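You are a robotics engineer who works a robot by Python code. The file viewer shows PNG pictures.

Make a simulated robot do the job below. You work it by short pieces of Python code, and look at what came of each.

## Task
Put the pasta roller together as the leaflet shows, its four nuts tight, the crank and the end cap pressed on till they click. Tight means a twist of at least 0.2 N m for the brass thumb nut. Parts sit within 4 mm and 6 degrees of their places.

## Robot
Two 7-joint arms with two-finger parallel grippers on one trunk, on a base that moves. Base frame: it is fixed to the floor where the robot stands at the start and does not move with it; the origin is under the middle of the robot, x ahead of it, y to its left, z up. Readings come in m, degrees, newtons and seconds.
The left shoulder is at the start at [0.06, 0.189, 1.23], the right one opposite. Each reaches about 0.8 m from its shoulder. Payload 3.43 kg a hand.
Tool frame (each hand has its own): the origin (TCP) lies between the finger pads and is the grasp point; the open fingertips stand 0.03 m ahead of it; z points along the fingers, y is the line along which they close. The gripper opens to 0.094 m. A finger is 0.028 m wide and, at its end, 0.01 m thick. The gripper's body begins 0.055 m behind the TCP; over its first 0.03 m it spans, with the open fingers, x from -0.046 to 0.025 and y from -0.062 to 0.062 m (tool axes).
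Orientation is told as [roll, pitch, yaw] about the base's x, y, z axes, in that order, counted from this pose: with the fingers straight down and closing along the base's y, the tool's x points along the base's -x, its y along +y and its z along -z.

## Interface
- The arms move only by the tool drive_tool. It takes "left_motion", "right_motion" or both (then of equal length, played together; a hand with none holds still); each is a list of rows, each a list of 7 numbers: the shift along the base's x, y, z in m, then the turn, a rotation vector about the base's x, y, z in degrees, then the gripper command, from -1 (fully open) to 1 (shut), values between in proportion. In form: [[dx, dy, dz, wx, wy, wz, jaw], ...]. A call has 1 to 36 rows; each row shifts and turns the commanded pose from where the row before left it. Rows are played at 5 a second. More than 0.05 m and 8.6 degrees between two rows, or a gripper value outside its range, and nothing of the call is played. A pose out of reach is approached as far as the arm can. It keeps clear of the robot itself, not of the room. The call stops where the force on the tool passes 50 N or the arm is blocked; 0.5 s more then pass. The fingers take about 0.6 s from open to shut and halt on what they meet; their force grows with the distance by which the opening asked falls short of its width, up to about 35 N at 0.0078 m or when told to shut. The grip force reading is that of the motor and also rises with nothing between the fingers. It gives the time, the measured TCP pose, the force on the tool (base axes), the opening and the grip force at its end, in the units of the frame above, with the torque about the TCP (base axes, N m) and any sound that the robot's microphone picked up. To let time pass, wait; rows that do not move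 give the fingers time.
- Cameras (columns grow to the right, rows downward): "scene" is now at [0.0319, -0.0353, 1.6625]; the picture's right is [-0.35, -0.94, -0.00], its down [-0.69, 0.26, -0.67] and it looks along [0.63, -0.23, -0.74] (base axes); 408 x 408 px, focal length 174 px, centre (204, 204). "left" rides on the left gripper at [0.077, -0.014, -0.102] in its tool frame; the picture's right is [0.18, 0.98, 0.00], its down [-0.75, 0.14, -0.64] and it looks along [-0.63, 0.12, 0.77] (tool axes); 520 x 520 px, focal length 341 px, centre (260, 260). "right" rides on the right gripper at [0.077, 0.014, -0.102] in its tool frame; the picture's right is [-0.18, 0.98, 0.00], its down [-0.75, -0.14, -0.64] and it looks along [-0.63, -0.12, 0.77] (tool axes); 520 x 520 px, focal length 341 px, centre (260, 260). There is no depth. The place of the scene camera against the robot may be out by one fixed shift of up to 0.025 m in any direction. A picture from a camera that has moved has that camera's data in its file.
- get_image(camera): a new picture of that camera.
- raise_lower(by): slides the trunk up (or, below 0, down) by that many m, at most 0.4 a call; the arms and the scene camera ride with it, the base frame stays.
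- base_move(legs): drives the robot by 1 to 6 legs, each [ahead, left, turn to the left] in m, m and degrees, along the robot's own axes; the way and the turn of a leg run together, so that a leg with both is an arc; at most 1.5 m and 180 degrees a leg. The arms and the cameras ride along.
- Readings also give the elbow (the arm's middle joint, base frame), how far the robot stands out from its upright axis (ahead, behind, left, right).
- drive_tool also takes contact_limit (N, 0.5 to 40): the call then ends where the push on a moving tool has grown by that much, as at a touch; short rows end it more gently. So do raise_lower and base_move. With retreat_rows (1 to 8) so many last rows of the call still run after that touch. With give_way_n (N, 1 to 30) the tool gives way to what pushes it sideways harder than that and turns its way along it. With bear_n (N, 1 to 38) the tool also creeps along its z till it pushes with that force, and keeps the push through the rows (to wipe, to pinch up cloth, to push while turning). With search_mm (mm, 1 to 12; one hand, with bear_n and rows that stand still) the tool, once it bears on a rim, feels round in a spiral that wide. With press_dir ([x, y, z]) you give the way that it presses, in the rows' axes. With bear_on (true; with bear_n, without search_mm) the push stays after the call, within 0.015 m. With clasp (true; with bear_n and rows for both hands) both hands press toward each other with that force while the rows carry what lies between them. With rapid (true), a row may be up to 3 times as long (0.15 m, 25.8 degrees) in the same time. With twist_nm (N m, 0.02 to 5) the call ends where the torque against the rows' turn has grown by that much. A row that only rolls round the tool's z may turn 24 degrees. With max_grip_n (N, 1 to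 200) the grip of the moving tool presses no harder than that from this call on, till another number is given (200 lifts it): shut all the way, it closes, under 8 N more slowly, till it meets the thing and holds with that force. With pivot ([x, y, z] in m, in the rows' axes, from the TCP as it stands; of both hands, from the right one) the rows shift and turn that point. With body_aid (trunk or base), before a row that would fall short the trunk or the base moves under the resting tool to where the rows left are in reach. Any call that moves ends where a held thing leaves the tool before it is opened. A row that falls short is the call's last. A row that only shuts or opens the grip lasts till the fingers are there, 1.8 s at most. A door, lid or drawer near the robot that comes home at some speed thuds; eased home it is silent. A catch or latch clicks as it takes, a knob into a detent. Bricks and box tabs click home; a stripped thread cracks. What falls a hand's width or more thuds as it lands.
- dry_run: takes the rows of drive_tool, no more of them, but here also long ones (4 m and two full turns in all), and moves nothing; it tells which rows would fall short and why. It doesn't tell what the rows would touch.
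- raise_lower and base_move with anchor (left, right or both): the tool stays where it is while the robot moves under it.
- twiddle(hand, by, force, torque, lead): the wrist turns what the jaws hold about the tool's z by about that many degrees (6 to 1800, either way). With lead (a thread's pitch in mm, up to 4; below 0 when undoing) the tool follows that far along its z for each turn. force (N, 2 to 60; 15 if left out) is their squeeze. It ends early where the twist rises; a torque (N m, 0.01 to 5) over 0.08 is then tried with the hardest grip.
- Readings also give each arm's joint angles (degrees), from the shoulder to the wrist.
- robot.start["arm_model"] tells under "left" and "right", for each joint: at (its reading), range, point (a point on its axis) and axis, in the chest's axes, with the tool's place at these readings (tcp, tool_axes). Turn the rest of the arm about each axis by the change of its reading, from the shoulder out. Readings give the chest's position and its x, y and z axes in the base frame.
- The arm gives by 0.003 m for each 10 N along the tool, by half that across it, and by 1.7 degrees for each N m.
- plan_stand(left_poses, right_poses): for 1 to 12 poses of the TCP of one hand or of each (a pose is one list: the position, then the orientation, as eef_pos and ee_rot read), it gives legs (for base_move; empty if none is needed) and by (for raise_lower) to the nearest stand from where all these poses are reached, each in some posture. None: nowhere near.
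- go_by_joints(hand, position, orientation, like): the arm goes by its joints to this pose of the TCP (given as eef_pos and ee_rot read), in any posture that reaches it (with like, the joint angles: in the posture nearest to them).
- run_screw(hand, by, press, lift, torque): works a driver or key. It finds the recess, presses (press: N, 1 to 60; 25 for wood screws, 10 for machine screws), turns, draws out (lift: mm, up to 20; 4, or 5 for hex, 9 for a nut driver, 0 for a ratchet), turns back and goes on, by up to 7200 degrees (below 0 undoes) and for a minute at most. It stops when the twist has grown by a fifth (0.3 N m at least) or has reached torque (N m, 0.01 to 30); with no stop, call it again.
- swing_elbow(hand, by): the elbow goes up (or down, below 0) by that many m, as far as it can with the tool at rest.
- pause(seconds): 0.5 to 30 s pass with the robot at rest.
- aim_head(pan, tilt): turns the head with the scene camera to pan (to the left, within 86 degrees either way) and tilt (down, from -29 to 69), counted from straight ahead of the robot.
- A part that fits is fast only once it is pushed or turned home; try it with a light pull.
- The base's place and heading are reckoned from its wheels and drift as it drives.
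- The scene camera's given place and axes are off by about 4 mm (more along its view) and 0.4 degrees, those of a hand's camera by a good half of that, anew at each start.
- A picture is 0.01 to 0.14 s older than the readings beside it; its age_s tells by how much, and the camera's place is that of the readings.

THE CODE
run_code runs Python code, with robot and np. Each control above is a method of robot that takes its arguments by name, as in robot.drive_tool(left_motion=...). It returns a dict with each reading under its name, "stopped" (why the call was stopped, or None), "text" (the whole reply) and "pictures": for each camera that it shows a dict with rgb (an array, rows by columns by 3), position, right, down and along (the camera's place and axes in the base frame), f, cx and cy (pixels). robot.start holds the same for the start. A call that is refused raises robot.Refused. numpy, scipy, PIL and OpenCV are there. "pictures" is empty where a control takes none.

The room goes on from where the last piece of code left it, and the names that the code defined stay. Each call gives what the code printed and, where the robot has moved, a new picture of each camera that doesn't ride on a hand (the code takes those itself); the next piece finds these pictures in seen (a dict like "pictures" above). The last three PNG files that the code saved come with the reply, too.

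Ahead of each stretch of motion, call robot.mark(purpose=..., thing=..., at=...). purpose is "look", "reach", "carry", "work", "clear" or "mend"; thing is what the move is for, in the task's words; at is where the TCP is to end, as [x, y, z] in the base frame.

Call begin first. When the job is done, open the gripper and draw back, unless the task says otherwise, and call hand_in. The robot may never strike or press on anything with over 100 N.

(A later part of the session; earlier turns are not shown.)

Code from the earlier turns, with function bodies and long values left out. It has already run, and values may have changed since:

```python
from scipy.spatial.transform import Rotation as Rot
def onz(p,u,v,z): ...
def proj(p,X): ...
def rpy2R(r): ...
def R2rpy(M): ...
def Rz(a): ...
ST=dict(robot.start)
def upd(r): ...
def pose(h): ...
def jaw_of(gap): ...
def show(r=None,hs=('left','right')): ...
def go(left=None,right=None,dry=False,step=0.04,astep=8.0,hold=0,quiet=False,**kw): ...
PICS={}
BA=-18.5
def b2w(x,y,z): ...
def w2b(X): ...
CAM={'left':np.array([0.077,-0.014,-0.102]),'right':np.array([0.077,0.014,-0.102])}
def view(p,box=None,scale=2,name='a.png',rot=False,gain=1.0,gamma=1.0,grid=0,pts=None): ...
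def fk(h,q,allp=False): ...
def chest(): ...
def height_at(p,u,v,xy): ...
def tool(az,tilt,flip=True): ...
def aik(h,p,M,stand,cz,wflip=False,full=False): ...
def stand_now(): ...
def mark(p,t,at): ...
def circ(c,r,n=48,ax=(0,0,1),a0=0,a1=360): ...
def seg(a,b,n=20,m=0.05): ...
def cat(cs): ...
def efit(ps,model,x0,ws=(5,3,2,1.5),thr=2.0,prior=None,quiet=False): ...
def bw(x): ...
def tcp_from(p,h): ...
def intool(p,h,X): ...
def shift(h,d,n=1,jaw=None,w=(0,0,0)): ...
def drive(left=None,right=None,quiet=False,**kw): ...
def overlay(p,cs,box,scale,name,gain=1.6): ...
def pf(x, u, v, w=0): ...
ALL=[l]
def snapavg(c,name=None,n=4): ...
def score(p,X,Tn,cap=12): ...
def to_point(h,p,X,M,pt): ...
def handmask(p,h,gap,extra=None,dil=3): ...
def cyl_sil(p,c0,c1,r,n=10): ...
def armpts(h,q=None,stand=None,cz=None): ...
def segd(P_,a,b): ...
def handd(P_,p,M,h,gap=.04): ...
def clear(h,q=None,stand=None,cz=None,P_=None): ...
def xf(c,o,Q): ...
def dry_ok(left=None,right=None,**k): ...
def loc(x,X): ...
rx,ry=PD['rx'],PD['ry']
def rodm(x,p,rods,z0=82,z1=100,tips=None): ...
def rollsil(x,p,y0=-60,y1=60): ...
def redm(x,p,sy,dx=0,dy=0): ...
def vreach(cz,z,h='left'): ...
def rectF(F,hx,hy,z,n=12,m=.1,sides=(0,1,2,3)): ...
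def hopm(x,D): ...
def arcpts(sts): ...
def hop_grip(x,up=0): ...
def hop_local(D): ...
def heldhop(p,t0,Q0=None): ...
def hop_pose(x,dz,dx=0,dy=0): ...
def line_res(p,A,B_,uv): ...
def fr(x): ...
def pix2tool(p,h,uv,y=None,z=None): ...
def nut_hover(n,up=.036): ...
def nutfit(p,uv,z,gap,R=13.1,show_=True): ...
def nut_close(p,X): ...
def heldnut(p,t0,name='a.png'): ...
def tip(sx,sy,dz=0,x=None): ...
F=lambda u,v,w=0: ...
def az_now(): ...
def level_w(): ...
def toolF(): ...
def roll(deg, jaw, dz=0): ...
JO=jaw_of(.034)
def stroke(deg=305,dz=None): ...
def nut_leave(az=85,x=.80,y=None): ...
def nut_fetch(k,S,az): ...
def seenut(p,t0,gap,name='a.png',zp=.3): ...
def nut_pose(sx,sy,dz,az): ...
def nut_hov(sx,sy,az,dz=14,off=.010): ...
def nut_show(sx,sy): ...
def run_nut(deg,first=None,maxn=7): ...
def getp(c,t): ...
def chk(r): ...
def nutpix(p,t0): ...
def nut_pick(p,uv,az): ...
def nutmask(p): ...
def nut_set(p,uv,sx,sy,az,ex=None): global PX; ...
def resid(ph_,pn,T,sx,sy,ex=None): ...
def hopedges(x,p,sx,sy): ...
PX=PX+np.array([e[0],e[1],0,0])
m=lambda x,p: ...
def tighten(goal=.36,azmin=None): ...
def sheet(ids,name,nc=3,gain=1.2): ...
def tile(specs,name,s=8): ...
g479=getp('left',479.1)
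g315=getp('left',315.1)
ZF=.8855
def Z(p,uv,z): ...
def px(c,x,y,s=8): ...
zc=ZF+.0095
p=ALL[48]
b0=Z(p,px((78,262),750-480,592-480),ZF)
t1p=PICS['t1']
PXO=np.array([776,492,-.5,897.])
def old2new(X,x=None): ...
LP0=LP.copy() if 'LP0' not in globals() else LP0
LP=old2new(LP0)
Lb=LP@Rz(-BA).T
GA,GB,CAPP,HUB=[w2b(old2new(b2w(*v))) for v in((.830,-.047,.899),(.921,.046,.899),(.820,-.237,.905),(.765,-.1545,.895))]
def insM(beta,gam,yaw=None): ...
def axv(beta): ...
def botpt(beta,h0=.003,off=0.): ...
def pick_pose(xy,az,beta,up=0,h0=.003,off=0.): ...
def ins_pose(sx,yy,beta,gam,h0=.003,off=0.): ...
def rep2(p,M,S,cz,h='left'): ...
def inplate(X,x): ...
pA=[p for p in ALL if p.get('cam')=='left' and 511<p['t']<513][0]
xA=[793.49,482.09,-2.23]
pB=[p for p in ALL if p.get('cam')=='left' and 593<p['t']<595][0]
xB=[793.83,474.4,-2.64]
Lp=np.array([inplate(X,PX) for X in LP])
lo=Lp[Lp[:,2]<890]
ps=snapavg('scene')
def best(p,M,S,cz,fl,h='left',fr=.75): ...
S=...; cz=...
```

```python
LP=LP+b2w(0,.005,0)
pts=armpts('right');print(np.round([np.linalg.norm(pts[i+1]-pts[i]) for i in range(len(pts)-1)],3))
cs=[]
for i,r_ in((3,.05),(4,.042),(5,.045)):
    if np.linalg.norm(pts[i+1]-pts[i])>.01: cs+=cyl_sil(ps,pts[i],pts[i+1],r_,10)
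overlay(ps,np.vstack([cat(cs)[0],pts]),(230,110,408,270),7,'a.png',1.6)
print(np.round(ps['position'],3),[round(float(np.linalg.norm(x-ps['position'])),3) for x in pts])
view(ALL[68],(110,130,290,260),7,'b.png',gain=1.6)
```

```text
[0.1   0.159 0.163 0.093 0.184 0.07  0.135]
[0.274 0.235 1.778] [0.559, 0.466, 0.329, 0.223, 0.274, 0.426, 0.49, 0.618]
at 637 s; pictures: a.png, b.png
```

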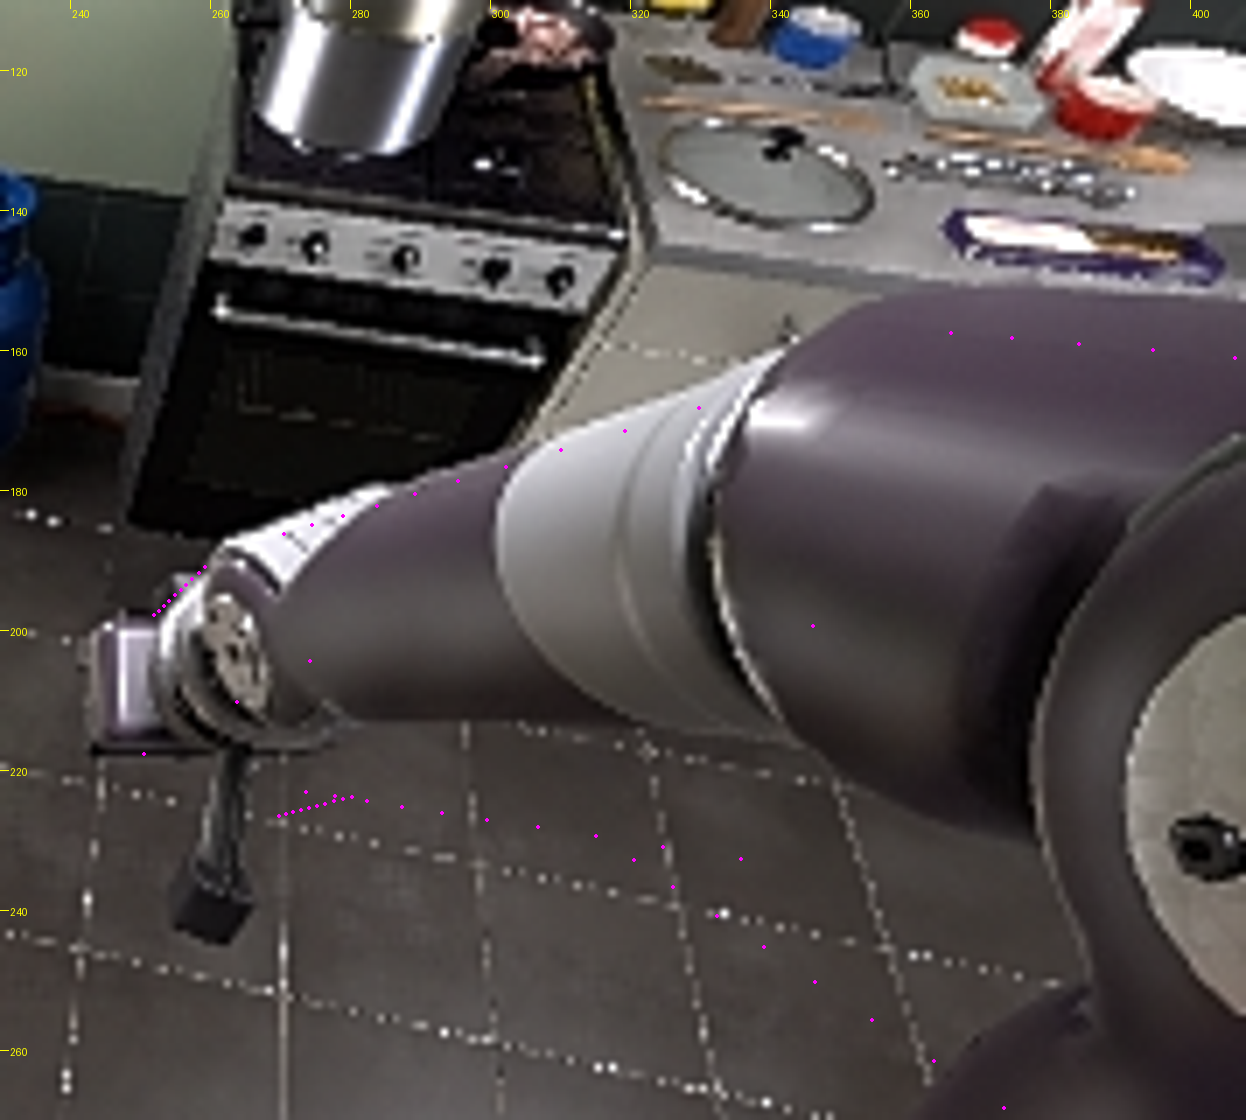

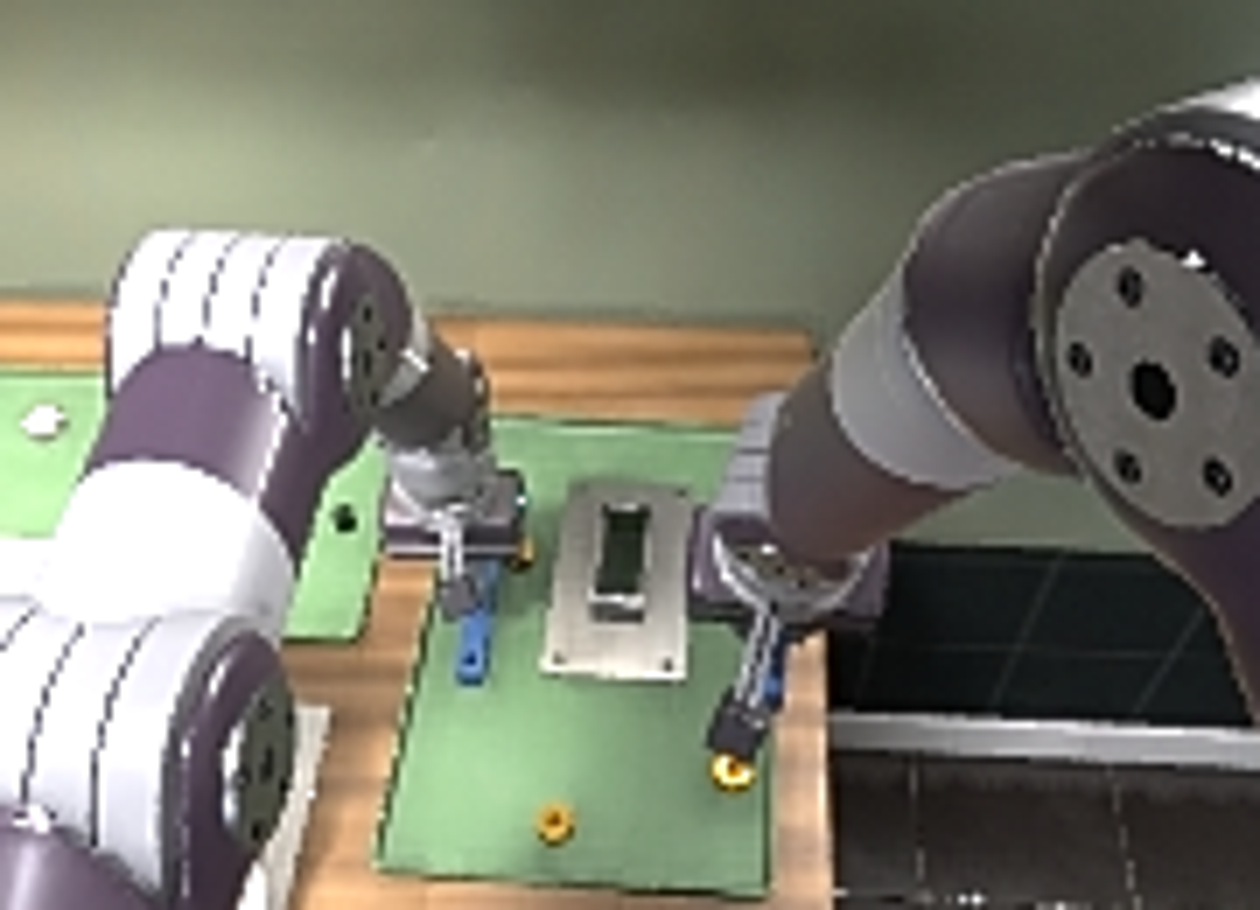

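```python
def boxcloud(F,lo,hi,st=8):
    g=[np.linspace(lo[i],hi[i],max(2,int((hi[i]-lo[i])/st)+1)) for i in range(3)];P_=np.array(np.meshgrid(*g)).reshape(3,-1).T
    on=np.zeros(len(P_),bool)
    for i in range(3): on|=(P_[:,i]==g[i][0])|(P_[:,i]==g[i][-1])
    return np.array([F(*v) for v in P_[on]])
def asm_cloud():
    F=lambda u,v,w:pf(PX,u,v,w);c=[boxcloud(F,(-74,-120,-10),(74,120,0),15),boxcloud(F,(-57,-98,40),(57,98,103),12),boxcloud(F,(-21,-48,103),(21,48,133))]
    c+=[boxcloud(F,(a*rx-12,b*ry-12,103),(a*rx+12,b*ry+12,122)) for a in(-1,1) for b in(-1,1)]+[boxcloud(F,(a*15-4,-127,70),(a*15+4,-96,78)) for a in(-1,1)]
    return np.vstack(c)
AP=asm_cloud()
def handlow(p,M,gap=.045):
    c=[(x,y,z) for x in(-.014,.014) for y in(-gap/2-.01,gap/2+.01) for z in(.03,)]+[(x,y,z) for x in(-.046,.025) for y in(-.062,.062) for z in(-.055,-.085)]
    return min(min((p+M@np.array(v))[2] for v in c),(p+M@(CAM['left']+[.005,0,-.007]))[2]-.028,(p-.205*M[:,2])[2]-.045)
def FK(q):
    c,C=chest();p_,M_=fk('left',q);return c+C@p_,C@M_
def clr2(q,P_):
    pts=armpts('left',q);return min(segd(P_,pts[i],pts[i+1])-r_ for i,r_ in((1,.065),(2,.06),(3,.048),(4,.036),(5,.042)))
def jpath(q0,q1,n=12,p0=None,p1=None,lift=0.,verbose=True):
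    q0,q1=np.array(q0,float),np.array(q1,float);e0=(p0-FK(q0)[0]) if p0 is not None else np.zeros(3);e1=(p1-FK(q1)[0]) if p1 is not None else np.zeros(3);out=[]
    for i in range(1,n+1):
        f_=i/n;q=q0+(q1-q0)*f_;p,M=FK(q);p=p+e0*(1-f_)+e1*f_+np.array([0,0,lift*np.sin(np.pi*f_)]);out.append((p,M))
        if verbose: print('  %.2f'%f_,w2b(p).round(3),'arm-leaf %.3f hand-leaf %.3f hand-asm %.3f arm-asm %.3f low %.3f'%(clr2(q,LP),min(handd(LP,p,M,'left').values()),min(handd(AP,p,M,'left').values()),clr2(q,AP),handlow(p,M)))
    return out
def qfor(p,M,fl,fr=.75):
    al=[(m,q) for m,q in aik('left',p,M,stand_now(),ST['chest position'][2],wflip=fl,full=True) if m>2]
    al.sort(key=lambda t:t[1][1:4].sum());return al[int(fr*(len(al)-1))][1]
BETA=60
hp=pick_pose(GB,-58,BETA,up=.06);qh=qfor(*hp,False);print(qh.round())
p0,M0=pose('left');p1=p0+[0,0,.06];q1=qfor(p1,M0,False);print(q1.round(),ST['left_joint angles'])
way=jpath(q1,qh,12,p1,hp[0],lift=.03)
```

```text
[ 65.  80.  29.  41. 117.  41.  31.]
[113.  38.  35.  68.  -0.  38. -54.] [113.1, 49.5, 29.8, 69.3, -0.6, 31.6, -54.4]
  0.08 [0.784 0.517 1.083] arm-leaf 0.299 hand-leaf 0.332 hand-asm 0.023 arm-asm 0.136 low 1.050
  0.17 [0.811 0.47  1.077] arm-leaf 0.299 hand-leaf 0.305 hand-asm 0.009 arm-asm 0.120 low 1.040
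  0.25 [0.836 0.423 1.071] arm-leaf 0.299 hand-leaf 0.267 hand-asm 0.006 arm-asm 0.105 low 1.031
  0.33 [0.857 0.375 1.065] arm-leaf 0.298 hand-leaf 0.233 hand-asm 0.003 arm-asm 0.092 low 1.024
  0.42 [0.876 0.327 1.058] arm-leaf 0.279 hand-leaf 0.208 hand-asm 0.032 arm-asm 0.085 low 1.015
  0.50 [0.89  0.28  1.051] arm-leaf 0.261 hand-leaf 0.195 hand-asm 0.044 arm-asm 0.075 low 1.006
  0.58 [0.902 0.235 1.043] arm-leaf 0.240 hand-leaf 0.193 hand-asm 0.056 arm-asm 0.077 low 0.997
  0.67 [0.91  0.191 1.032] arm-leaf 0.213 hand-leaf 0.201 hand-asm 0.078 arm-asm 0.091 low 0.988
  0.75 [0.915 0.149 1.021] arm-leaf 0.186 hand-leaf 0.193 hand-asm 0.111 arm-asm 0.103 low 0.978
  0.83 [0.917 0.11  1.007] arm-leaf 0.158 hand-leaf 0.187 hand-asm 0.140 arm-asm 0.114 low 0.968
  0.92 [0.916 0.074 0.992] arm-leaf 0.131 hand-leaf 0.190 hand-asm 0.167 arm-asm 0.131 low 0.959
  1.00 [0.912 0.041 0.976] arm-leaf 0.103 hand-leaf 0.172 hand-asm 0.179 arm-asm 0.146 low 0.948
at 637 s; pictures: none, as the robot has not moved
```

```python
JG=jaw_of(.046)
pA_,MA_=b2w(.81,.33,1.105),tool(40,0,False);qA=qfor(pA_,MA_,False)
way=jpath(qA,qh,6,pA_,hp[0],lift=.015)
wl=[(p0+[0,0,.03],M0,JO),(p0+b2w(.012,-.05,.07),tool(-5,0,False),JO),(pA_,MA_,JG)]+[(p,M,JG) for p,M in way[:-1]]+[(hp[0],hp[1],JG)]
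if dry_ok(left=wl):
    mark('clear','brass thumb nut',p0+[0,0,.03])
    chk(drive(left=shift('left',[0,0,0],1,JO),quiet=True))
    mark('reach','gear',pick_pose(GB,-58,BETA)[0])
    chk(go(left=wl,astep=8.4,hold=1));print((pose('left')[0]-hp[0])*1000)
    pl=snapavg('left');view(pl,(0,0,520,340),2.3,'a.png',gain=1.2,grid=20,pts=[b2w(*GB),b2w(*GA)])
```

```text
0.17 [0.824 0.266 1.082] arm-leaf 0.207 hand-leaf 0.151 hand-asm 0.090 arm-asm 0.163 low 1.047
  0.33 [0.84  0.203 1.063] arm-leaf 0.193 hand-leaf 0.163 hand-asm 0.112 arm-asm 0.153 low 1.024
  0.50 [0.858 0.146 1.045] arm-leaf 0.187 hand-leaf 0.158 hand-asm 0.146 arm-asm 0.156 low 1.006
  0.67 [0.877 0.099 1.025] arm-leaf 0.172 hand-leaf 0.162 hand-asm 0.167 arm-asm 0.156 low 0.988
  0.83 [0.896 0.063 1.002] arm-leaf 0.142 hand-leaf 0.176 hand-asm 0.179 arm-asm 0.150 low 0.970
  1.00 [0.912 0.041 0.976] arm-leaf 0.103 hand-leaf 0.172 hand-asm 0.179 arm-asm 0.146 low 0.948
28 rows; every row is in reach
t 643.1 stopped: None
  left [ 0.8761 -0.2534  0.9725] [  0.3  59.8 103.8] F [0.2, 0.5, 0.6] T [-0.02, 0.02, -0.02] gap 0.0458 gf 0.0 q [64.6, 78.4, 34.7, 35.4, 115.7, 40.4, 33.1]
  > left joints allow a turn about the tool's z of: [220.0, -140.0]
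  > stops so far: 3, the hardest at 61 N
[-1.655  -2.7675 -3.1244]
at 643 s; pictures: scene, a.png
```

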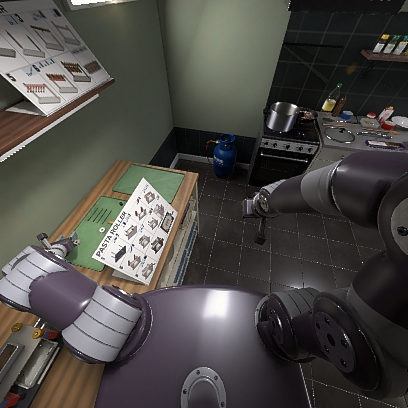

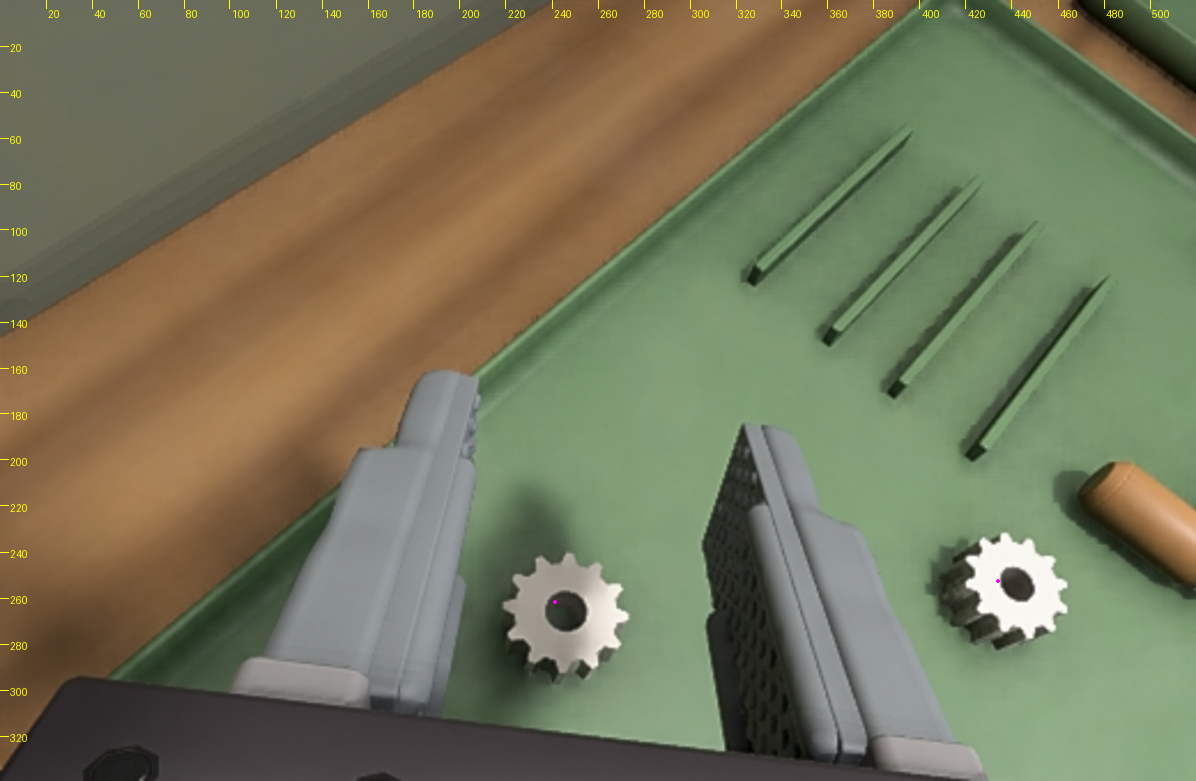

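```python
def gear_local(rt=16.8,rr=13.4,at=2.6,ar=8.,rh=5.45,ph=0.,hole=True):
    cs=[];P_=lambda r_,a:np.array([r_*np.cos(np.radians(a)),r_*np.sin(np.radians(a)),0])/1000
    for k in range(12):
        a=ph+30*k
        cs+=[seg(P_(rr,a-ar),P_(rt,a-at),3,.2),seg(P_(rt,a+at),P_(rr,a+ar),3,.2),seg(P_(rt,a-at),P_(rt,a+at),1,.5),seg(P_(rr,a+ar),P_(rr,a+30-ar),2,.3)]
    if hole: cs.append(circ([0,0,0],rh/1000,30))
    return cat(cs)
GZ=ZF+.0135
def gearfit(p,uv,z=GZ,free=False,gap=.046):
    handmask(p,'left',gap,dil=1);c=w2b(onz(p,*uv,z))*1000
    m0=lambda x,p:circ(bw([x[0],x[1],z*1000]),.00545,30);c=efit(p,m0,c[:2],ws=(3,2),quiet=True)
    m=lambda x,p:xf(gear_local(*(x[3:] if free else GD)),bw([x[0],x[1],z*1000]),Rz(BA+x[2]))
    ph=max(np.arange(0,30,1.5),key=lambda a:score(p,*m(np.r_[c,a,GD],p)))
    x=efit(p,m,np.r_[c,ph,GD] if free else np.r_[c,ph],ws=(1.5,1.2));return x,m(x,p)
GD=np.array([16.8,13.4,2.6,8.,5.45])
xB,csB=gearfit(pl,(246,265.5),free=True);xA,csA=gearfit(pl,(442.5,254),free=True)
overlay(pl,csB,(205,225,290,305),11,'a.png',1.2);overlay(pl,csA,(395,215,480,295),11,'b.png',1.0)
```

```text
fit [918.    24.97   5.07  16.47  13.52   3.21   9.63   5.4 ] n 138 / 138 inl 138 med 0.09
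   fit [822.4  -67.85  11.04  16.53  13.64   3.23   9.98   5.27] n 138 / 138 inl 138 med 0.08
at 643 s; pictures: a.png, b.png
```

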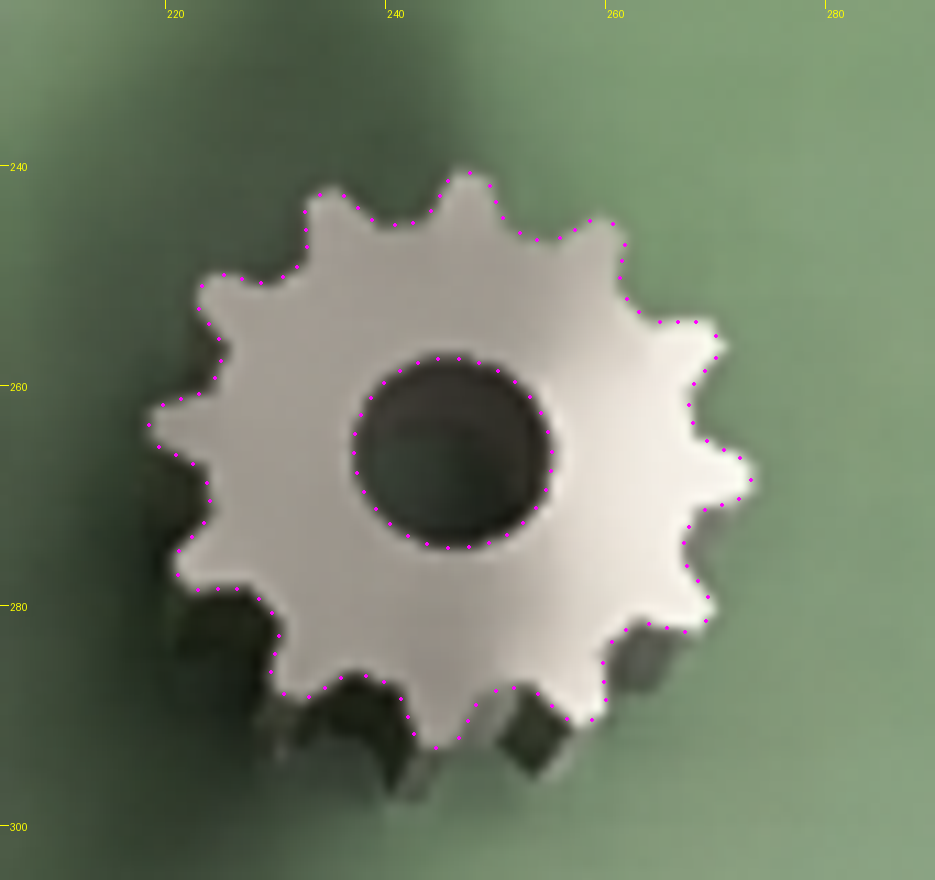

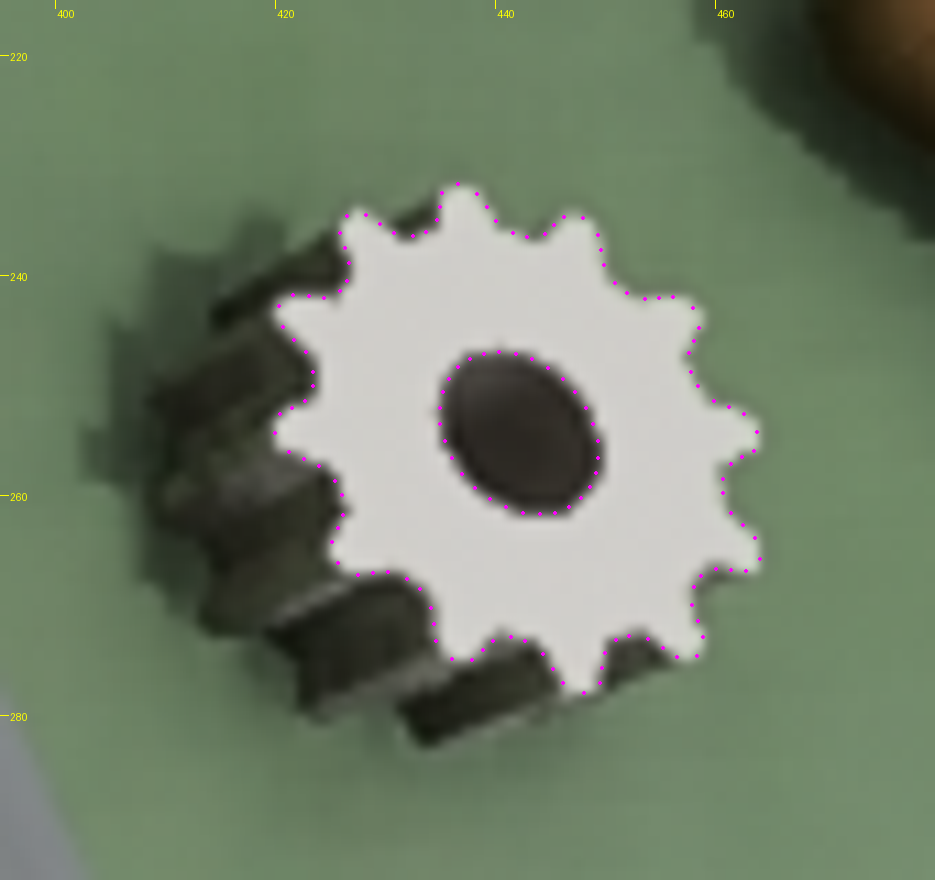

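```python
GD=np.array([16.5,13.55,3.2,9.7,5.38])
def botpt(beta,h0=.0025,off=-.003): 
    b=np.radians(beta);return np.array([-.013,.0006,.0291])+h0*axv(beta)+off*np.array([np.cos(b),0,np.sin(b)])
def pick_pose(xy,az,beta,up=0,h0=.0025,off=-.003):
    M=tool(az,beta,True);return b2w(xy[0],xy[1],ZF+up)-M@botpt(beta,h0,off),M
def ins_pose(sx,yy,beta,gam,h0=.0025,off=-.003):
    M=insM(beta,gam);return pf(PX,sx*15,-yy,74)-M@botpt(beta,h0,off),M
GB[:2]=xB[:2]/1000;GA[:2]=xA[:2]/1000
def best2(p,M,cz,fl,S=None):
    S=S or stand_now();al=[(m,q) for m,q in aik('left',p,M,S,cz,wflip=fl,full=True) if m>1]
    if not al: return None
    al.sort(key=lambda t:t[1][1:4].sum());o=[]
    for fr in(.4,.75,1):
        m,q=al[int(fr*(len(al)-1))];pts=armpts('left',q,S,cz);o.append((round(float(min(segd(LP,pts[i],pts[i+1])-r_ for i,r_ in((1,.065),(2,.06),(3,.048),(4,.036),(5,.042)))),3),round(m)))
    return o,al[int(.75*(len(al)-1))][1].round().astype(int).tolist()
for cz in(1.352,1.31,1.29):
    for G,az in((GB,-70),(GB,-40),(GA,-64),(GA,-94)): print(cz,G[:2].round(3),az,best2(*pick_pose(G,az,60),cz,False),round(handlow(*pick_pose(G,az,60)),4))
    for a in((1,130,60,20),(-1,130,60,25)): print('  ins',a,best2(*ins_pose(*a),cz,True))
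```

```text
1.352 [0.918 0.025] -70 None 0.8867
1.352 [0.918 0.025] -40 ([(0.021, 14), (0.036, 10), (0.049, 7)], [58, 90, 27, 37, 154, 37, 12]) 0.8867
1.352 [ 0.822 -0.068] -64 ([(0.003, 16), (0.022, 11), (0.033, 1)], [50, 90, 24, 45, 135, 44, 17]) 0.8867
1.352 [ 0.822 -0.068] -94 None 0.8867
  ins (1, 130, 60, 20) ([(0.031, 22), (0.025, 34), (0.024, 29)], [59, 70, 44, 78, 47, -81, 89])
  ins (-1, 130, 60, 25) ([(0.027, 24), (0.023, 36), (0.018, 31)], [58, 68, 44, 85, 48, -79, 90])
1.31 [0.918 0.025] -70 ([(0.051, 8), (0.06, 8), (0.067, 6)], [67, 96, 13, 33, 95, 47, 45]) 0.8867
1.31 [0.918 0.025] -40 ([(0.024, 13), (0.044, 8), (0.058, 4)], [58, 80, 29, 49, 156, 39, 10]) 0.8867
1.31 [ 0.822 -0.068] -64 ([(-0.0, 17), (0.022, 11), (0.039, 7)], [50, 77, 34, 48, 135, 44, 17]) 0.8867
1.31 [ 0.822 -0.068] -94 None 0.8867
  ins (1, 130, 60, 20) ([(0.03, 25), (0.025, 34), (0.024, 29)], [59, 62, 42, 88, 47, -81, 90])
  ins (-1, 130, 60, 25) ([(0.027, 26), (0.022, 35), (0.017, 26)], [58, 61, 41, 96, 48, -80, 91])
1.29 [0.918 0.025] -70 ([(0.051, 8), (0.062, 8), (0.071, 7)], [67, 89, 18, 36, 96, 47, 44]) 0.8867
1.29 [0.918 0.025] -40 ([(0.021, 14), (0.041, 9), (0.058, 6)], [58, 73, 35, 48, 155, 38, 11]) 0.8867
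1.29 [ 0.822 -0.068] -64 ([(0.003, 16), (0.025, 11), (0.042, 6)], [50, 73, 33, 54, 136, 44, 16]) 0.8867
1.29 [ 0.822 -0.068] -94 None 0.8867
  ins (1, 130, 60, 20) ([(0.03, 26), (0.025, 34), (0.024, 29)], [59, 59, 42, 92, 47, -81, 90])
  ins (-1, 130, 60, 25) ([(0.027, 28), (0.021, 34), (0.017, 3)], [58, 59, 36, 103, 48, -81, 92])
at 643 s; pictures: none, as the robot has not moved
```

```python
AZG=-70
d,w=to_point('left',pl,b2w(GB[0],GB[1],ZF+.060),tool(AZG,BETA,True),botpt(BETA));print(w2b(d)*1000,w)
chk(drive(left=shift('left',d,2,JG,w),quiet=True))
r=chk(upd(robot.raise_lower(by=-.043)));show(r,['left']);print(ST['chest position'])
pl=snapavg('left');xB,cs=gearfit(pl,proj(pl,b2w(GB[0],GB[1],GZ)));overlay(pl,cs,(150,150,370,320),5,'a.png',1.2)
d,w=to_point('left',pl,bw([xB[0],xB[1],ZF*1000]),tool(xB[2]-75,BETA,True),botpt(BETA));print(w2b(d)*1000,w)
```

```text
[ 1.5886 -0.5649  1.0856] [ -0.2583  -0.2708 -12.0398]
t 645.1 stopped: None
  left [ 0.8761 -0.254   0.931 ] [ 0.  60.2 91.5] F [-0.1, 0.0, -0.8] T [-0.02, 0.01, -0.04] gap 0.0458 gf 0.1 q [67.6, 88.5, 21.4, 32.2, 94.8, 47.4, 44.7]
  > stops so far: 3, the hardest at 61 N
[0.2767, 0.2634, 1.3096]
   fit [918.7   24.76   4.97] n 138 / 138 inl 138 med 0.11
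[ -0.4117  -1.2388 -17.3051] [0.1122 0.0049 0.1489]
at 645 s; pictures: scene, a.png
```

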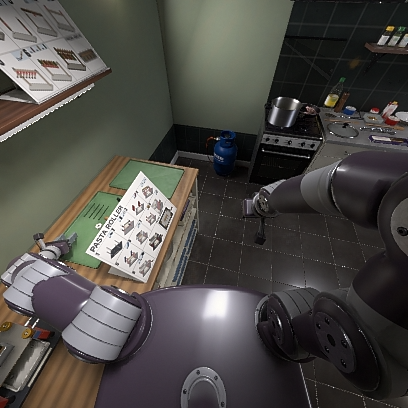

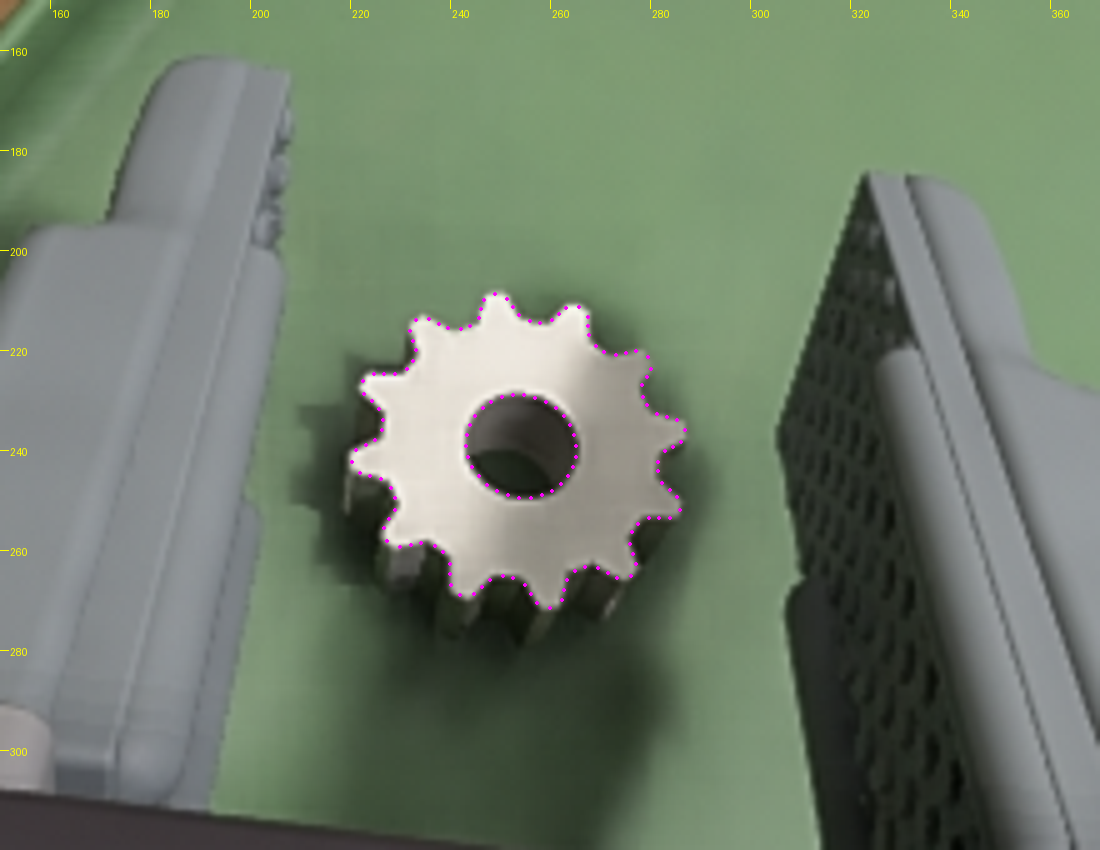

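```python
def heldgear(p,t0,beta=60,ph0=15.,name=None,zp=.5):
    a,B=tcp_from(p,'left');handmask(p,'left',.033,dil=0);ax=-axv(beta);fw=np.array([np.cos(np.radians(beta)),0,np.sin(np.radians(beta))]);Q0=np.stack([fw,np.cross(ax,fw),ax],1)
    def pq(v): return np.array(t0)+Q0@v[:3]/1000,Q0@Rot.from_rotvec(np.radians([v[3],v[4],0])).as_matrix()@Rz(v[5])
    def m(v,p): t,Q=pq(v);return xf(gear_local(*GD),a+B@t,B@Q)
    v=efit(p,m,[0,0,0,0,0,ph0],ws=(3,2,1.5,1.2),prior=[0,0,zp,.15,.15,0]);t,Q=pq(v)
    if name: overlay(p,m(v,p),(190,170,330,300),8,name,1.2)
    return t,Q,v
r=drive(left=shift('left',d,4,JG,w),contact_limit=5);print(toolF())
q=snapavg('left');x_,cs=gearfit(q,proj(q,bw([xB[0],xB[1],GZ*1000])));t0=intool(q,'left',bw([x_[0],x_[1],GZ*1000]));print('top centre in tool',t0*1000,'plan',(botpt(BETA)-.0135*axv(BETA))*1000)
if r['stopped']: raise RuntimeError('touch')
chk(drive(left=shift('left',[0,0,0],1,1.),max_grip_n=25,quiet=True))
q1=snapavg('left');t0[1]=.0006;tG,QG,v1=heldgear(q1,t0)
mark('carry','gear',pose('left')[0]+[0,0,.02])
chk(drive(left=shift('left',[0,0,.022],3,1.)))
q2=snapavg('left');tG,QG,v2=heldgear(q2,t0,name='a.png');print(v2-v1)
```

```text
t 646.3 stopped: None
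  left [ 0.8774 -0.254   0.9138] [ 0.  60.3 91.2] F [0.2, 0.6, 0.1] T [0.01, -0.01, 0.01] gap 0.0458 gf 0.1 q [67.5, 94.6, 17.4, 28.7, 93.6, 47.2, 46.6]
  > left joints allow a turn about the tool's z of: [230.0, -130.0]
  > stops so far: 3, the hardest at 61 N
(array([-0.2, -0.2, -0.6]), array([ 0.01, -0.01,  0.  ]))
   fit [918.49  23.58   4.95] n 138 / 138 inl 138 med 0.12
top centre in tool [-5.1711  1.2845 20.5632] plan [-4.9737  0.6    21.0019]
   fit [-0.08  0.08  0.05  0.32 -0.19 14.8 ] n 103 / 138 inl 98 med 0.12
t 648.2 stopped: None
  left [ 0.8771 -0.2551  0.9372] [ 0.3 60.  92. ] F [-0.4, -0.3, 0.2] T [0.01, 0.01, -0.02] gap 0.0279 gf 22.1 q [67.3, 86.7, 22.5, 33.3, 95.5, 46.9, 44.5]
  > left joints allow a turn about the tool's z of: [230.0, -130.0]
  > stops so far: 3, the hardest at 61 N
   fit [-0.13  0.08  0.1   0.61  0.19 14.73] n 103 / 138 inl 97 med 0.19
[-0.0546  0.0028  0.0555  0.2899  0.3792 -0.0753]
at 648 s; pictures: scene, a.png
```

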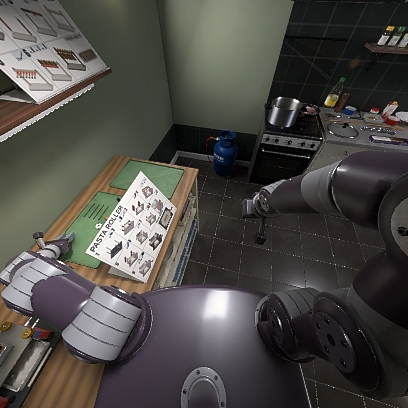

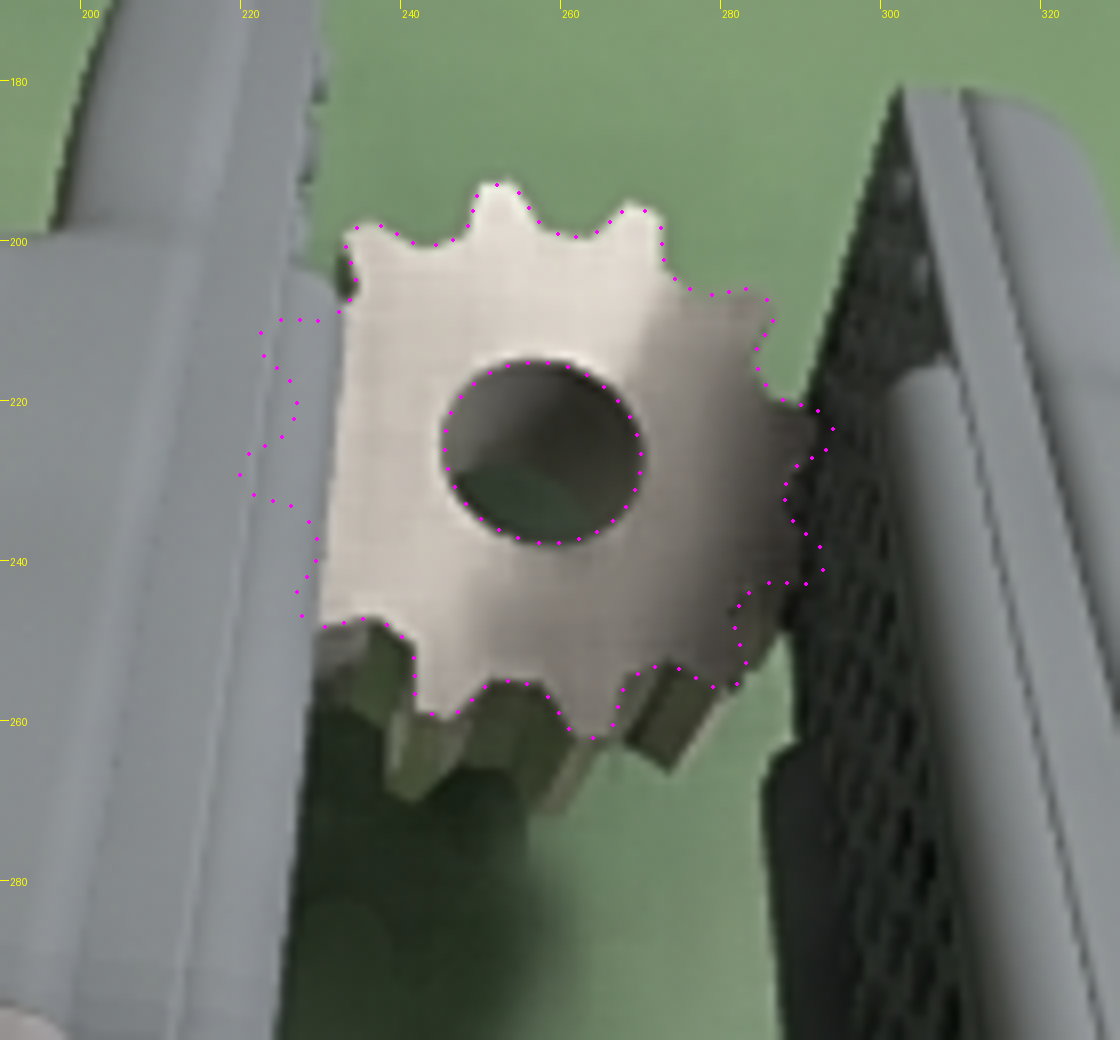

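```python
QG=np.stack([[np.cos(np.radians(BETA)),0,np.sin(np.radians(BETA))],[0,0,0],-axv(BETA)],1);QG[:,1]=np.cross(QG[:,2],QG[:,0])
tGb=tG-.0135*QG[:,2];print(tG*1000,tGb*1000)
def gear_pose(sx,yy,gam,perp=0,up=0):
    M=insM(BETA,gam);g=np.radians(gam);return pf(PX,sx*15+perp*np.cos(g),-yy,74-perp*np.sin(g)+up)-M@tGb,M
p0,M0=pose('left');W1=p0+b2w(-.02,.03,.125);qW1=qfor(W1,M0,False);print(qW1.round())
W2=gear_pose(1,135,15,20,up=95);qW2=qfor(*W2,True);print(qW2.round())
way=jpath(qW1,qW2,10,W1,W2[0])
H1=gear_pose(1,135,15,20);qH=qfor(*H1,True);print(qH.round());way=jpath(qW2,qH,3,W2[0],H1[0])
E=gear_pose(1,96,15);print(qfor(*E,True).round(),handd(AP[(AP[:,2]<.96)|(AP[:,2]>.98)],*E,'left',.028))
```

```text
[-5.1487  0.52   20.3961] [-16.8401   0.52    27.1461]
[70. 53. 38. 55. 96. 49. 40.]
[ 59.  48.  41.  99.  48. -82.  88.]
  0.10 [0.874 0.094 1.011] arm-leaf 0.149 hand-leaf 0.154 hand-asm 0.152 arm-asm 0.160 low 0.979
  0.20 [0.855 0.13  0.971] arm-leaf 0.133 hand-leaf 0.146 hand-asm 0.127 arm-asm 0.151 low 0.937
  0.30 [0.836 0.171 0.945] arm-leaf 0.116 hand-leaf 0.141 hand-asm 0.101 arm-asm 0.133 low 0.908
  0.40 [0.821 0.213 0.933] arm-leaf 0.099 hand-leaf 0.137 hand-asm 0.068 arm-asm 0.119 low 0.893
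  0.50 [0.811 0.252 0.934] arm-leaf 0.082 hand-leaf 0.135 hand-asm 0.049 arm-asm 0.107 low 0.893
  0.60 [0.805 0.285 0.947] arm-leaf 0.066 hand-leaf 0.136 hand-asm 0.039 arm-asm 0.100 low 0.903
  0.70 [0.804 0.308 0.969] arm-leaf 0.051 hand-leaf 0.137 hand-asm 0.018 arm-asm 0.100 low 0.923
  0.80 [0.806 0.321 0.997] arm-leaf 0.037 hand-leaf 0.138 hand-asm 0.004 arm-asm 0.101 low 0.952
  0.90 [0.807 0.321 1.03 ] arm-leaf 0.027 hand-leaf 0.132 hand-asm 0.011 arm-asm 0.107 low 0.987
  1.00 [0.806 0.312 1.065] arm-leaf 0.022 hand-leaf 0.110 hand-asm 0.039 arm-asm 0.117 low 1.015
[ 59.  69.  37.  85.  47. -84.  91.]
  0.33 [0.809 0.311 1.034] arm-leaf 0.022 hand-leaf 0.118 hand-asm 0.024 arm-asm 0.105 low 0.984
  0.67 [0.809 0.311 1.002] arm-leaf 0.022 hand-leaf 0.128 hand-asm 0.016 arm-asm 0.097 low 0.952
  1.00 [0.806 0.312 0.97 ] arm-leaf 0.022 hand-leaf 0.138 hand-asm 0.024 arm-asm 0.089 low 0.920
[ 67.  69.  37.  91.  40. -90.  94.] {'fing': np.float64(0.0012984916088606708), 'body': np.float64(0.015576717533928293), 'cam': np.float64(0.12372687188665232)}
at 648 s; pictures: none, as the robot has not moved
```

```python
qb=np.array([65,40,42,74,72,-42,68.]);Wb=FK(qb);print(w2b(Wb[0]),w2b(Wb[0]-.205*Wb[1][:,2]))
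way=jpath(qW1,qb,8,W1,Wb[0])
way2=jpath(qb,qH,8,Wb[0],H1[0])
def cartcheck(wps,fl,n=6,start=None):
    p,M=start or pose('left')
    for w in wps:
        rv=Rot.from_matrix(w[1]@M.T).as_rotvec()
        for i in range(1,n+1):
            f_=i/n;pp=p+(w[0]-p)*f_;MM=Rot.from_rotvec(rv*f_).as_matrix()@M
            try: q=qfor(pp,MM,fl)
            except Exception: print('  unreachable',w2b(pp).round(3));continue
            print('  ',w2b(pp).round(3),q.round().astype(int).tolist(),'arm-leaf %.3f hand-leaf %.3f hand-asm %.3f low %.3f'%(clr2(q,LP),min(handd(LP,pp,MM,'left').values()),min(handd(AP,pp,MM,'left',.028).values()),handlow(pp,MM)))
        p,M=w[0],w[1]
print('cartesian');cartcheck([H1],True,8,Wb)
```

```text
[0.8986 0.3061 1.0626] [0.7678 0.2064 1.1849]
  0.12 [0.893 0.089 1.034] arm-leaf 0.161 hand-leaf 0.163 hand-asm 0.164 arm-asm 0.168 low 1.003
  0.25 [0.894 0.118 1.013] arm-leaf 0.156 hand-leaf 0.161 hand-asm 0.149 arm-asm 0.169 low 0.978
  0.38 [0.894 0.15  0.999] arm-leaf 0.151 hand-leaf 0.160 hand-asm 0.137 arm-asm 0.161 low 0.962
  0.50 [0.894 0.185 0.995] arm-leaf 0.145 hand-leaf 0.159 hand-asm 0.121 arm-asm 0.153 low 0.954
  0.62 [0.895 0.219 0.999] arm-leaf 0.137 hand-leaf 0.160 hand-asm 0.102 arm-asm 0.146 low 0.956
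  0.75 [0.897 0.252 1.012] arm-leaf 0.129 hand-leaf 0.162 hand-asm 0.093 arm-asm 0.142 low 0.968
  0.88 [0.898 0.282 1.034] arm-leaf 0.121 hand-leaf 0.164 hand-asm 0.092 arm-asm 0.140 low 0.988
  1.00 [0.899 0.306 1.063] arm-leaf 0.112 hand-leaf 0.167 hand-asm 0.078 arm-asm 0.143 low 1.017
  0.12 [0.887 0.314 1.047] arm-leaf 0.095 hand-leaf 0.170 hand-asm 0.061 arm-asm 0.128 low 1.002
  0.25 [0.876 0.319 1.032] arm-leaf 0.081 hand-leaf 0.174 hand-asm 0.048 arm-asm 0.118 low 0.989
  0.38 [0.865 0.323 1.02 ] arm-leaf 0.068 hand-leaf 0.177 hand-asm 0.037 arm-asm 0.107 low 0.977
  0.50 [0.854 0.325 1.009] arm-leaf 0.055 hand-leaf 0.177 hand-asm 0.029 arm-asm 0.095 low 0.966
  0.62 [0.843 0.324 0.998] arm-leaf 0.044 hand-leaf 0.170 hand-asm 0.023 arm-asm 0.086 low 0.956
  0.75 [0.831 0.322 0.988] arm-leaf 0.035 hand-leaf 0.158 hand-asm 0.019 arm-asm 0.082 low 0.944
  0.88 [0.819 0.318 0.979] arm-leaf 0.027 hand-leaf 0.148 hand-asm 0.018 arm-asm 0.083 low 0.931
  1.00 [0.806 0.312 0.97 ] arm-leaf 0.022 hand-leaf 0.138 hand-asm 0.024 arm-asm 0.089 low 0.920
cartesian
   [0.887 0.307 1.051] [64, 41, 44, 75, 67, -46, 73] arm-leaf 0.092 hand-leaf 0.166 hand-asm 0.069 low 1.006
   [0.876 0.308 1.04 ] [63, 44, 43, 77, 61, -51, 78] arm-leaf 0.074 hand-leaf 0.166 hand-asm 0.060 low 0.996
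   [0.864 0.308 1.028] [62, 48, 42, 80, 57, -57, 82] arm-leaf 0.060 hand-leaf 0.166 hand-asm 0.052 low 0.985
   [0.852 0.309 1.016] [62, 50, 44, 80, 54, -62, 84] arm-leaf 0.047 hand-leaf 0.165 hand-asm 0.045 low 0.974
   [0.841 0.31  1.005] [61, 57, 37, 86, 51, -68, 88] arm-leaf 0.038 hand-leaf 0.160 hand-asm 0.035 low 0.963
   [0.829 0.31  0.993] [60, 61, 37, 86, 50, -74, 89] arm-leaf 0.030 hand-leaf 0.151 hand-asm 0.028 low 0.951
   [0.818 0.311 0.982] [60, 62, 43, 81, 49, -78, 89] arm-leaf 0.025 hand-leaf 0.144 hand-asm 0.022 low 0.935
   [0.806 0.312 0.97 ] [59, 69, 37, 85, 47, -84, 91] arm-leaf 0.022 hand-leaf 0.138 hand-asm 0.020 low 0.919
at 648 s; pictures: none, as the robot has not moved
```

```python
mark('carry','gear',gear_pose(1,96,15)[0])
chk(go(left=[(W1,M0,1)],quiet=True))
print(ST['left_joint angles'])
r=upd(robot.go_by_joints(hand='left',position=[float(v) for v in Wb[0]],orientation=[float(v) for v in R2rpy(Wb[1])],like=[float(v) for v in qb]));show(r,['left'])
print((pose('left')[0]-Wb[0])*1000,np.degrees(Rot.from_matrix(pose('left')[1]@Wb[1].T).as_rotvec()))
q2=snapavg('left');t_,Q_,v3=heldgear(q2,t0);print(v3-v2);view(q2,(0,0,520,340),2,'a.png',gain=1.3)
```

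```text
[70.5, 52.2, 37.7, 56.3, 96.0, 49.2, 39.7]
Traceback (most recent call last):
  File "code222", line 4, in <module>
    r=upd(robot.go_by_joints(hand='left',position=[float(v) for v in Wb[0]],orientation=[float(v) for v in R2rpy(Wb[1])],like=[float(v) for v in qb]));show(r,['left'])
          ~~~~~~~~~~~~~~~~~~^^^^^^^^^^^^^^^^^^^^^^^^^^^^^^^^^^^^^^^^^^^^^^^^^^^^^^^^^^^^^^^^^^^^^^^^^^^^^^^^^^^^^^^^^^^^^^^^^^^^^^^^^^^^^^^^^^^^^^^^^
Refused: it found no way there; nothing moved
at 649 s; pictures: scene
```

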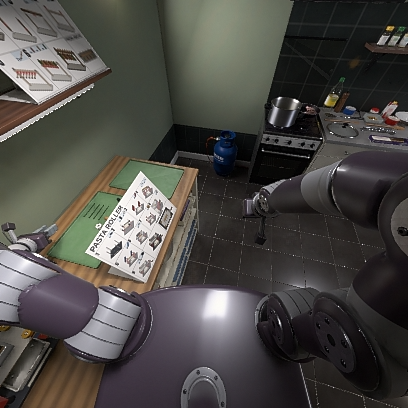

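```python
qn=np.array(ST['left_joint angles']);p0,M0=pose('left')
way=jpath(qn,qb,8,p0,Wb[0],verbose=False)
wl=[(p,M,1) for p,M in way]+[H1+(1,)]
r=go(left=wl,dry=True,astep=8.4)
print(R2rpy(Wb[1]),np.abs(rpy2R(R2rpy(Wb[1]))-Wb[1]).max())
```

```text
20 rows; every row is in reach
[-53.1825   5.3554 112.8287] 4.35567930057168e-05
at 649 s; pictures: scene
```

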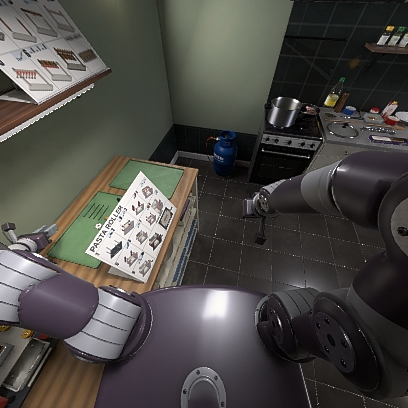

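```python
chk(go(left=wl[:-1],astep=8.4))
q=np.array(ST['left_joint angles']);print((pose('left')[0]-Wb[0])*1000)
if q[5]>-25: raise RuntimeError('wrong branch')
Hm=gear_pose(1,137,15,45,up=15)
chk(go(left=[Hm+(1,)],step=.025,astep=7,hold=1));print('clear',clr2(np.array(ST['left_joint angles']),LP),(pose('left')[0]-Hm[0])*1000)
pl=snapavg('left');t_,Q_,v3=heldgear(pl,t0);print(v3-v2)
def sidem(x,p,gears=()):
    F=lambda u,v,w:pf(x,u,v,w);cs=[]
    for s_ in(-1,1):
        cs+=[circ(F(s_*15,-126.5,74),.0033,20,ax=F(0,1,0)-F(0,0,0))]+cyl_sil(p,F(s_*15,-125.5,74),F(s_*15,-111,74),.004,8)+cyl_sil(p,F(s_*15,-109,74),F(s_*15,-97,74),.005,8)
    for w_ in(40,80): cs.append(seg(F(-54,-95.6,w_),F(54,-95.6,w_),30,0))
    cs+=[seg(F(-54,-97.8,103),F(54,-97.8,103),30,0),seg(F(56,-94.5,42),F(56,-94.5,98),16,0),seg(F(-72,-119.8,0),F(72,-119.8,0),30,0)]
    return cat(cs)
overlay(pl,sidem(PX,pl),(60,60,460,340),3,'a.png',1.4)
```

```text
t 653.0 stopped: None
  left [0.9509 0.0048 1.062 ] [-53.1   5.1 112.9] F [0.2, 0.2, 0.1] T [-0.02, -0.02, 0.0] gap 0.0279 gf 22.1 q [65.0, 33.4, 58.1, 58.9, 78.5, -40.7, 59.6]
  > left joints allow a turn about the tool's z of: [240.0, -140.0]
  > stops so far: 3, the hardest at 61 N
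[ 1.5615 -0.3587 -0.6006]
t 654.6 stopped: None
  left [0.8823 0.0282 0.976 ] [-77.1  -7.1  97.8] F [-0.1, -0.1, -0.3] T [-0.02, 0.02, 0.01] gap 0.0279 gf 22.2 q [60.4, 50.6, 75.9, 47.1, 48.8, -72.9, 77.8]
  > left joints allow a turn about the tool's z of: [260.0, -100.0]
  > stops so far: 3, the hardest at 61 N
clear 0.02856308814232094 [-2.9206 -1.2755 -2.7608]
   fit [ 0.13  0.01 -0.33  0.74  1.11 15.04] n 104 / 138 inl 89 med 0.26
[ 0.2672 -0.0679 -0.4368  0.1314  0.9252  0.3104]
at 655 s; pictures: scene, a.png
```

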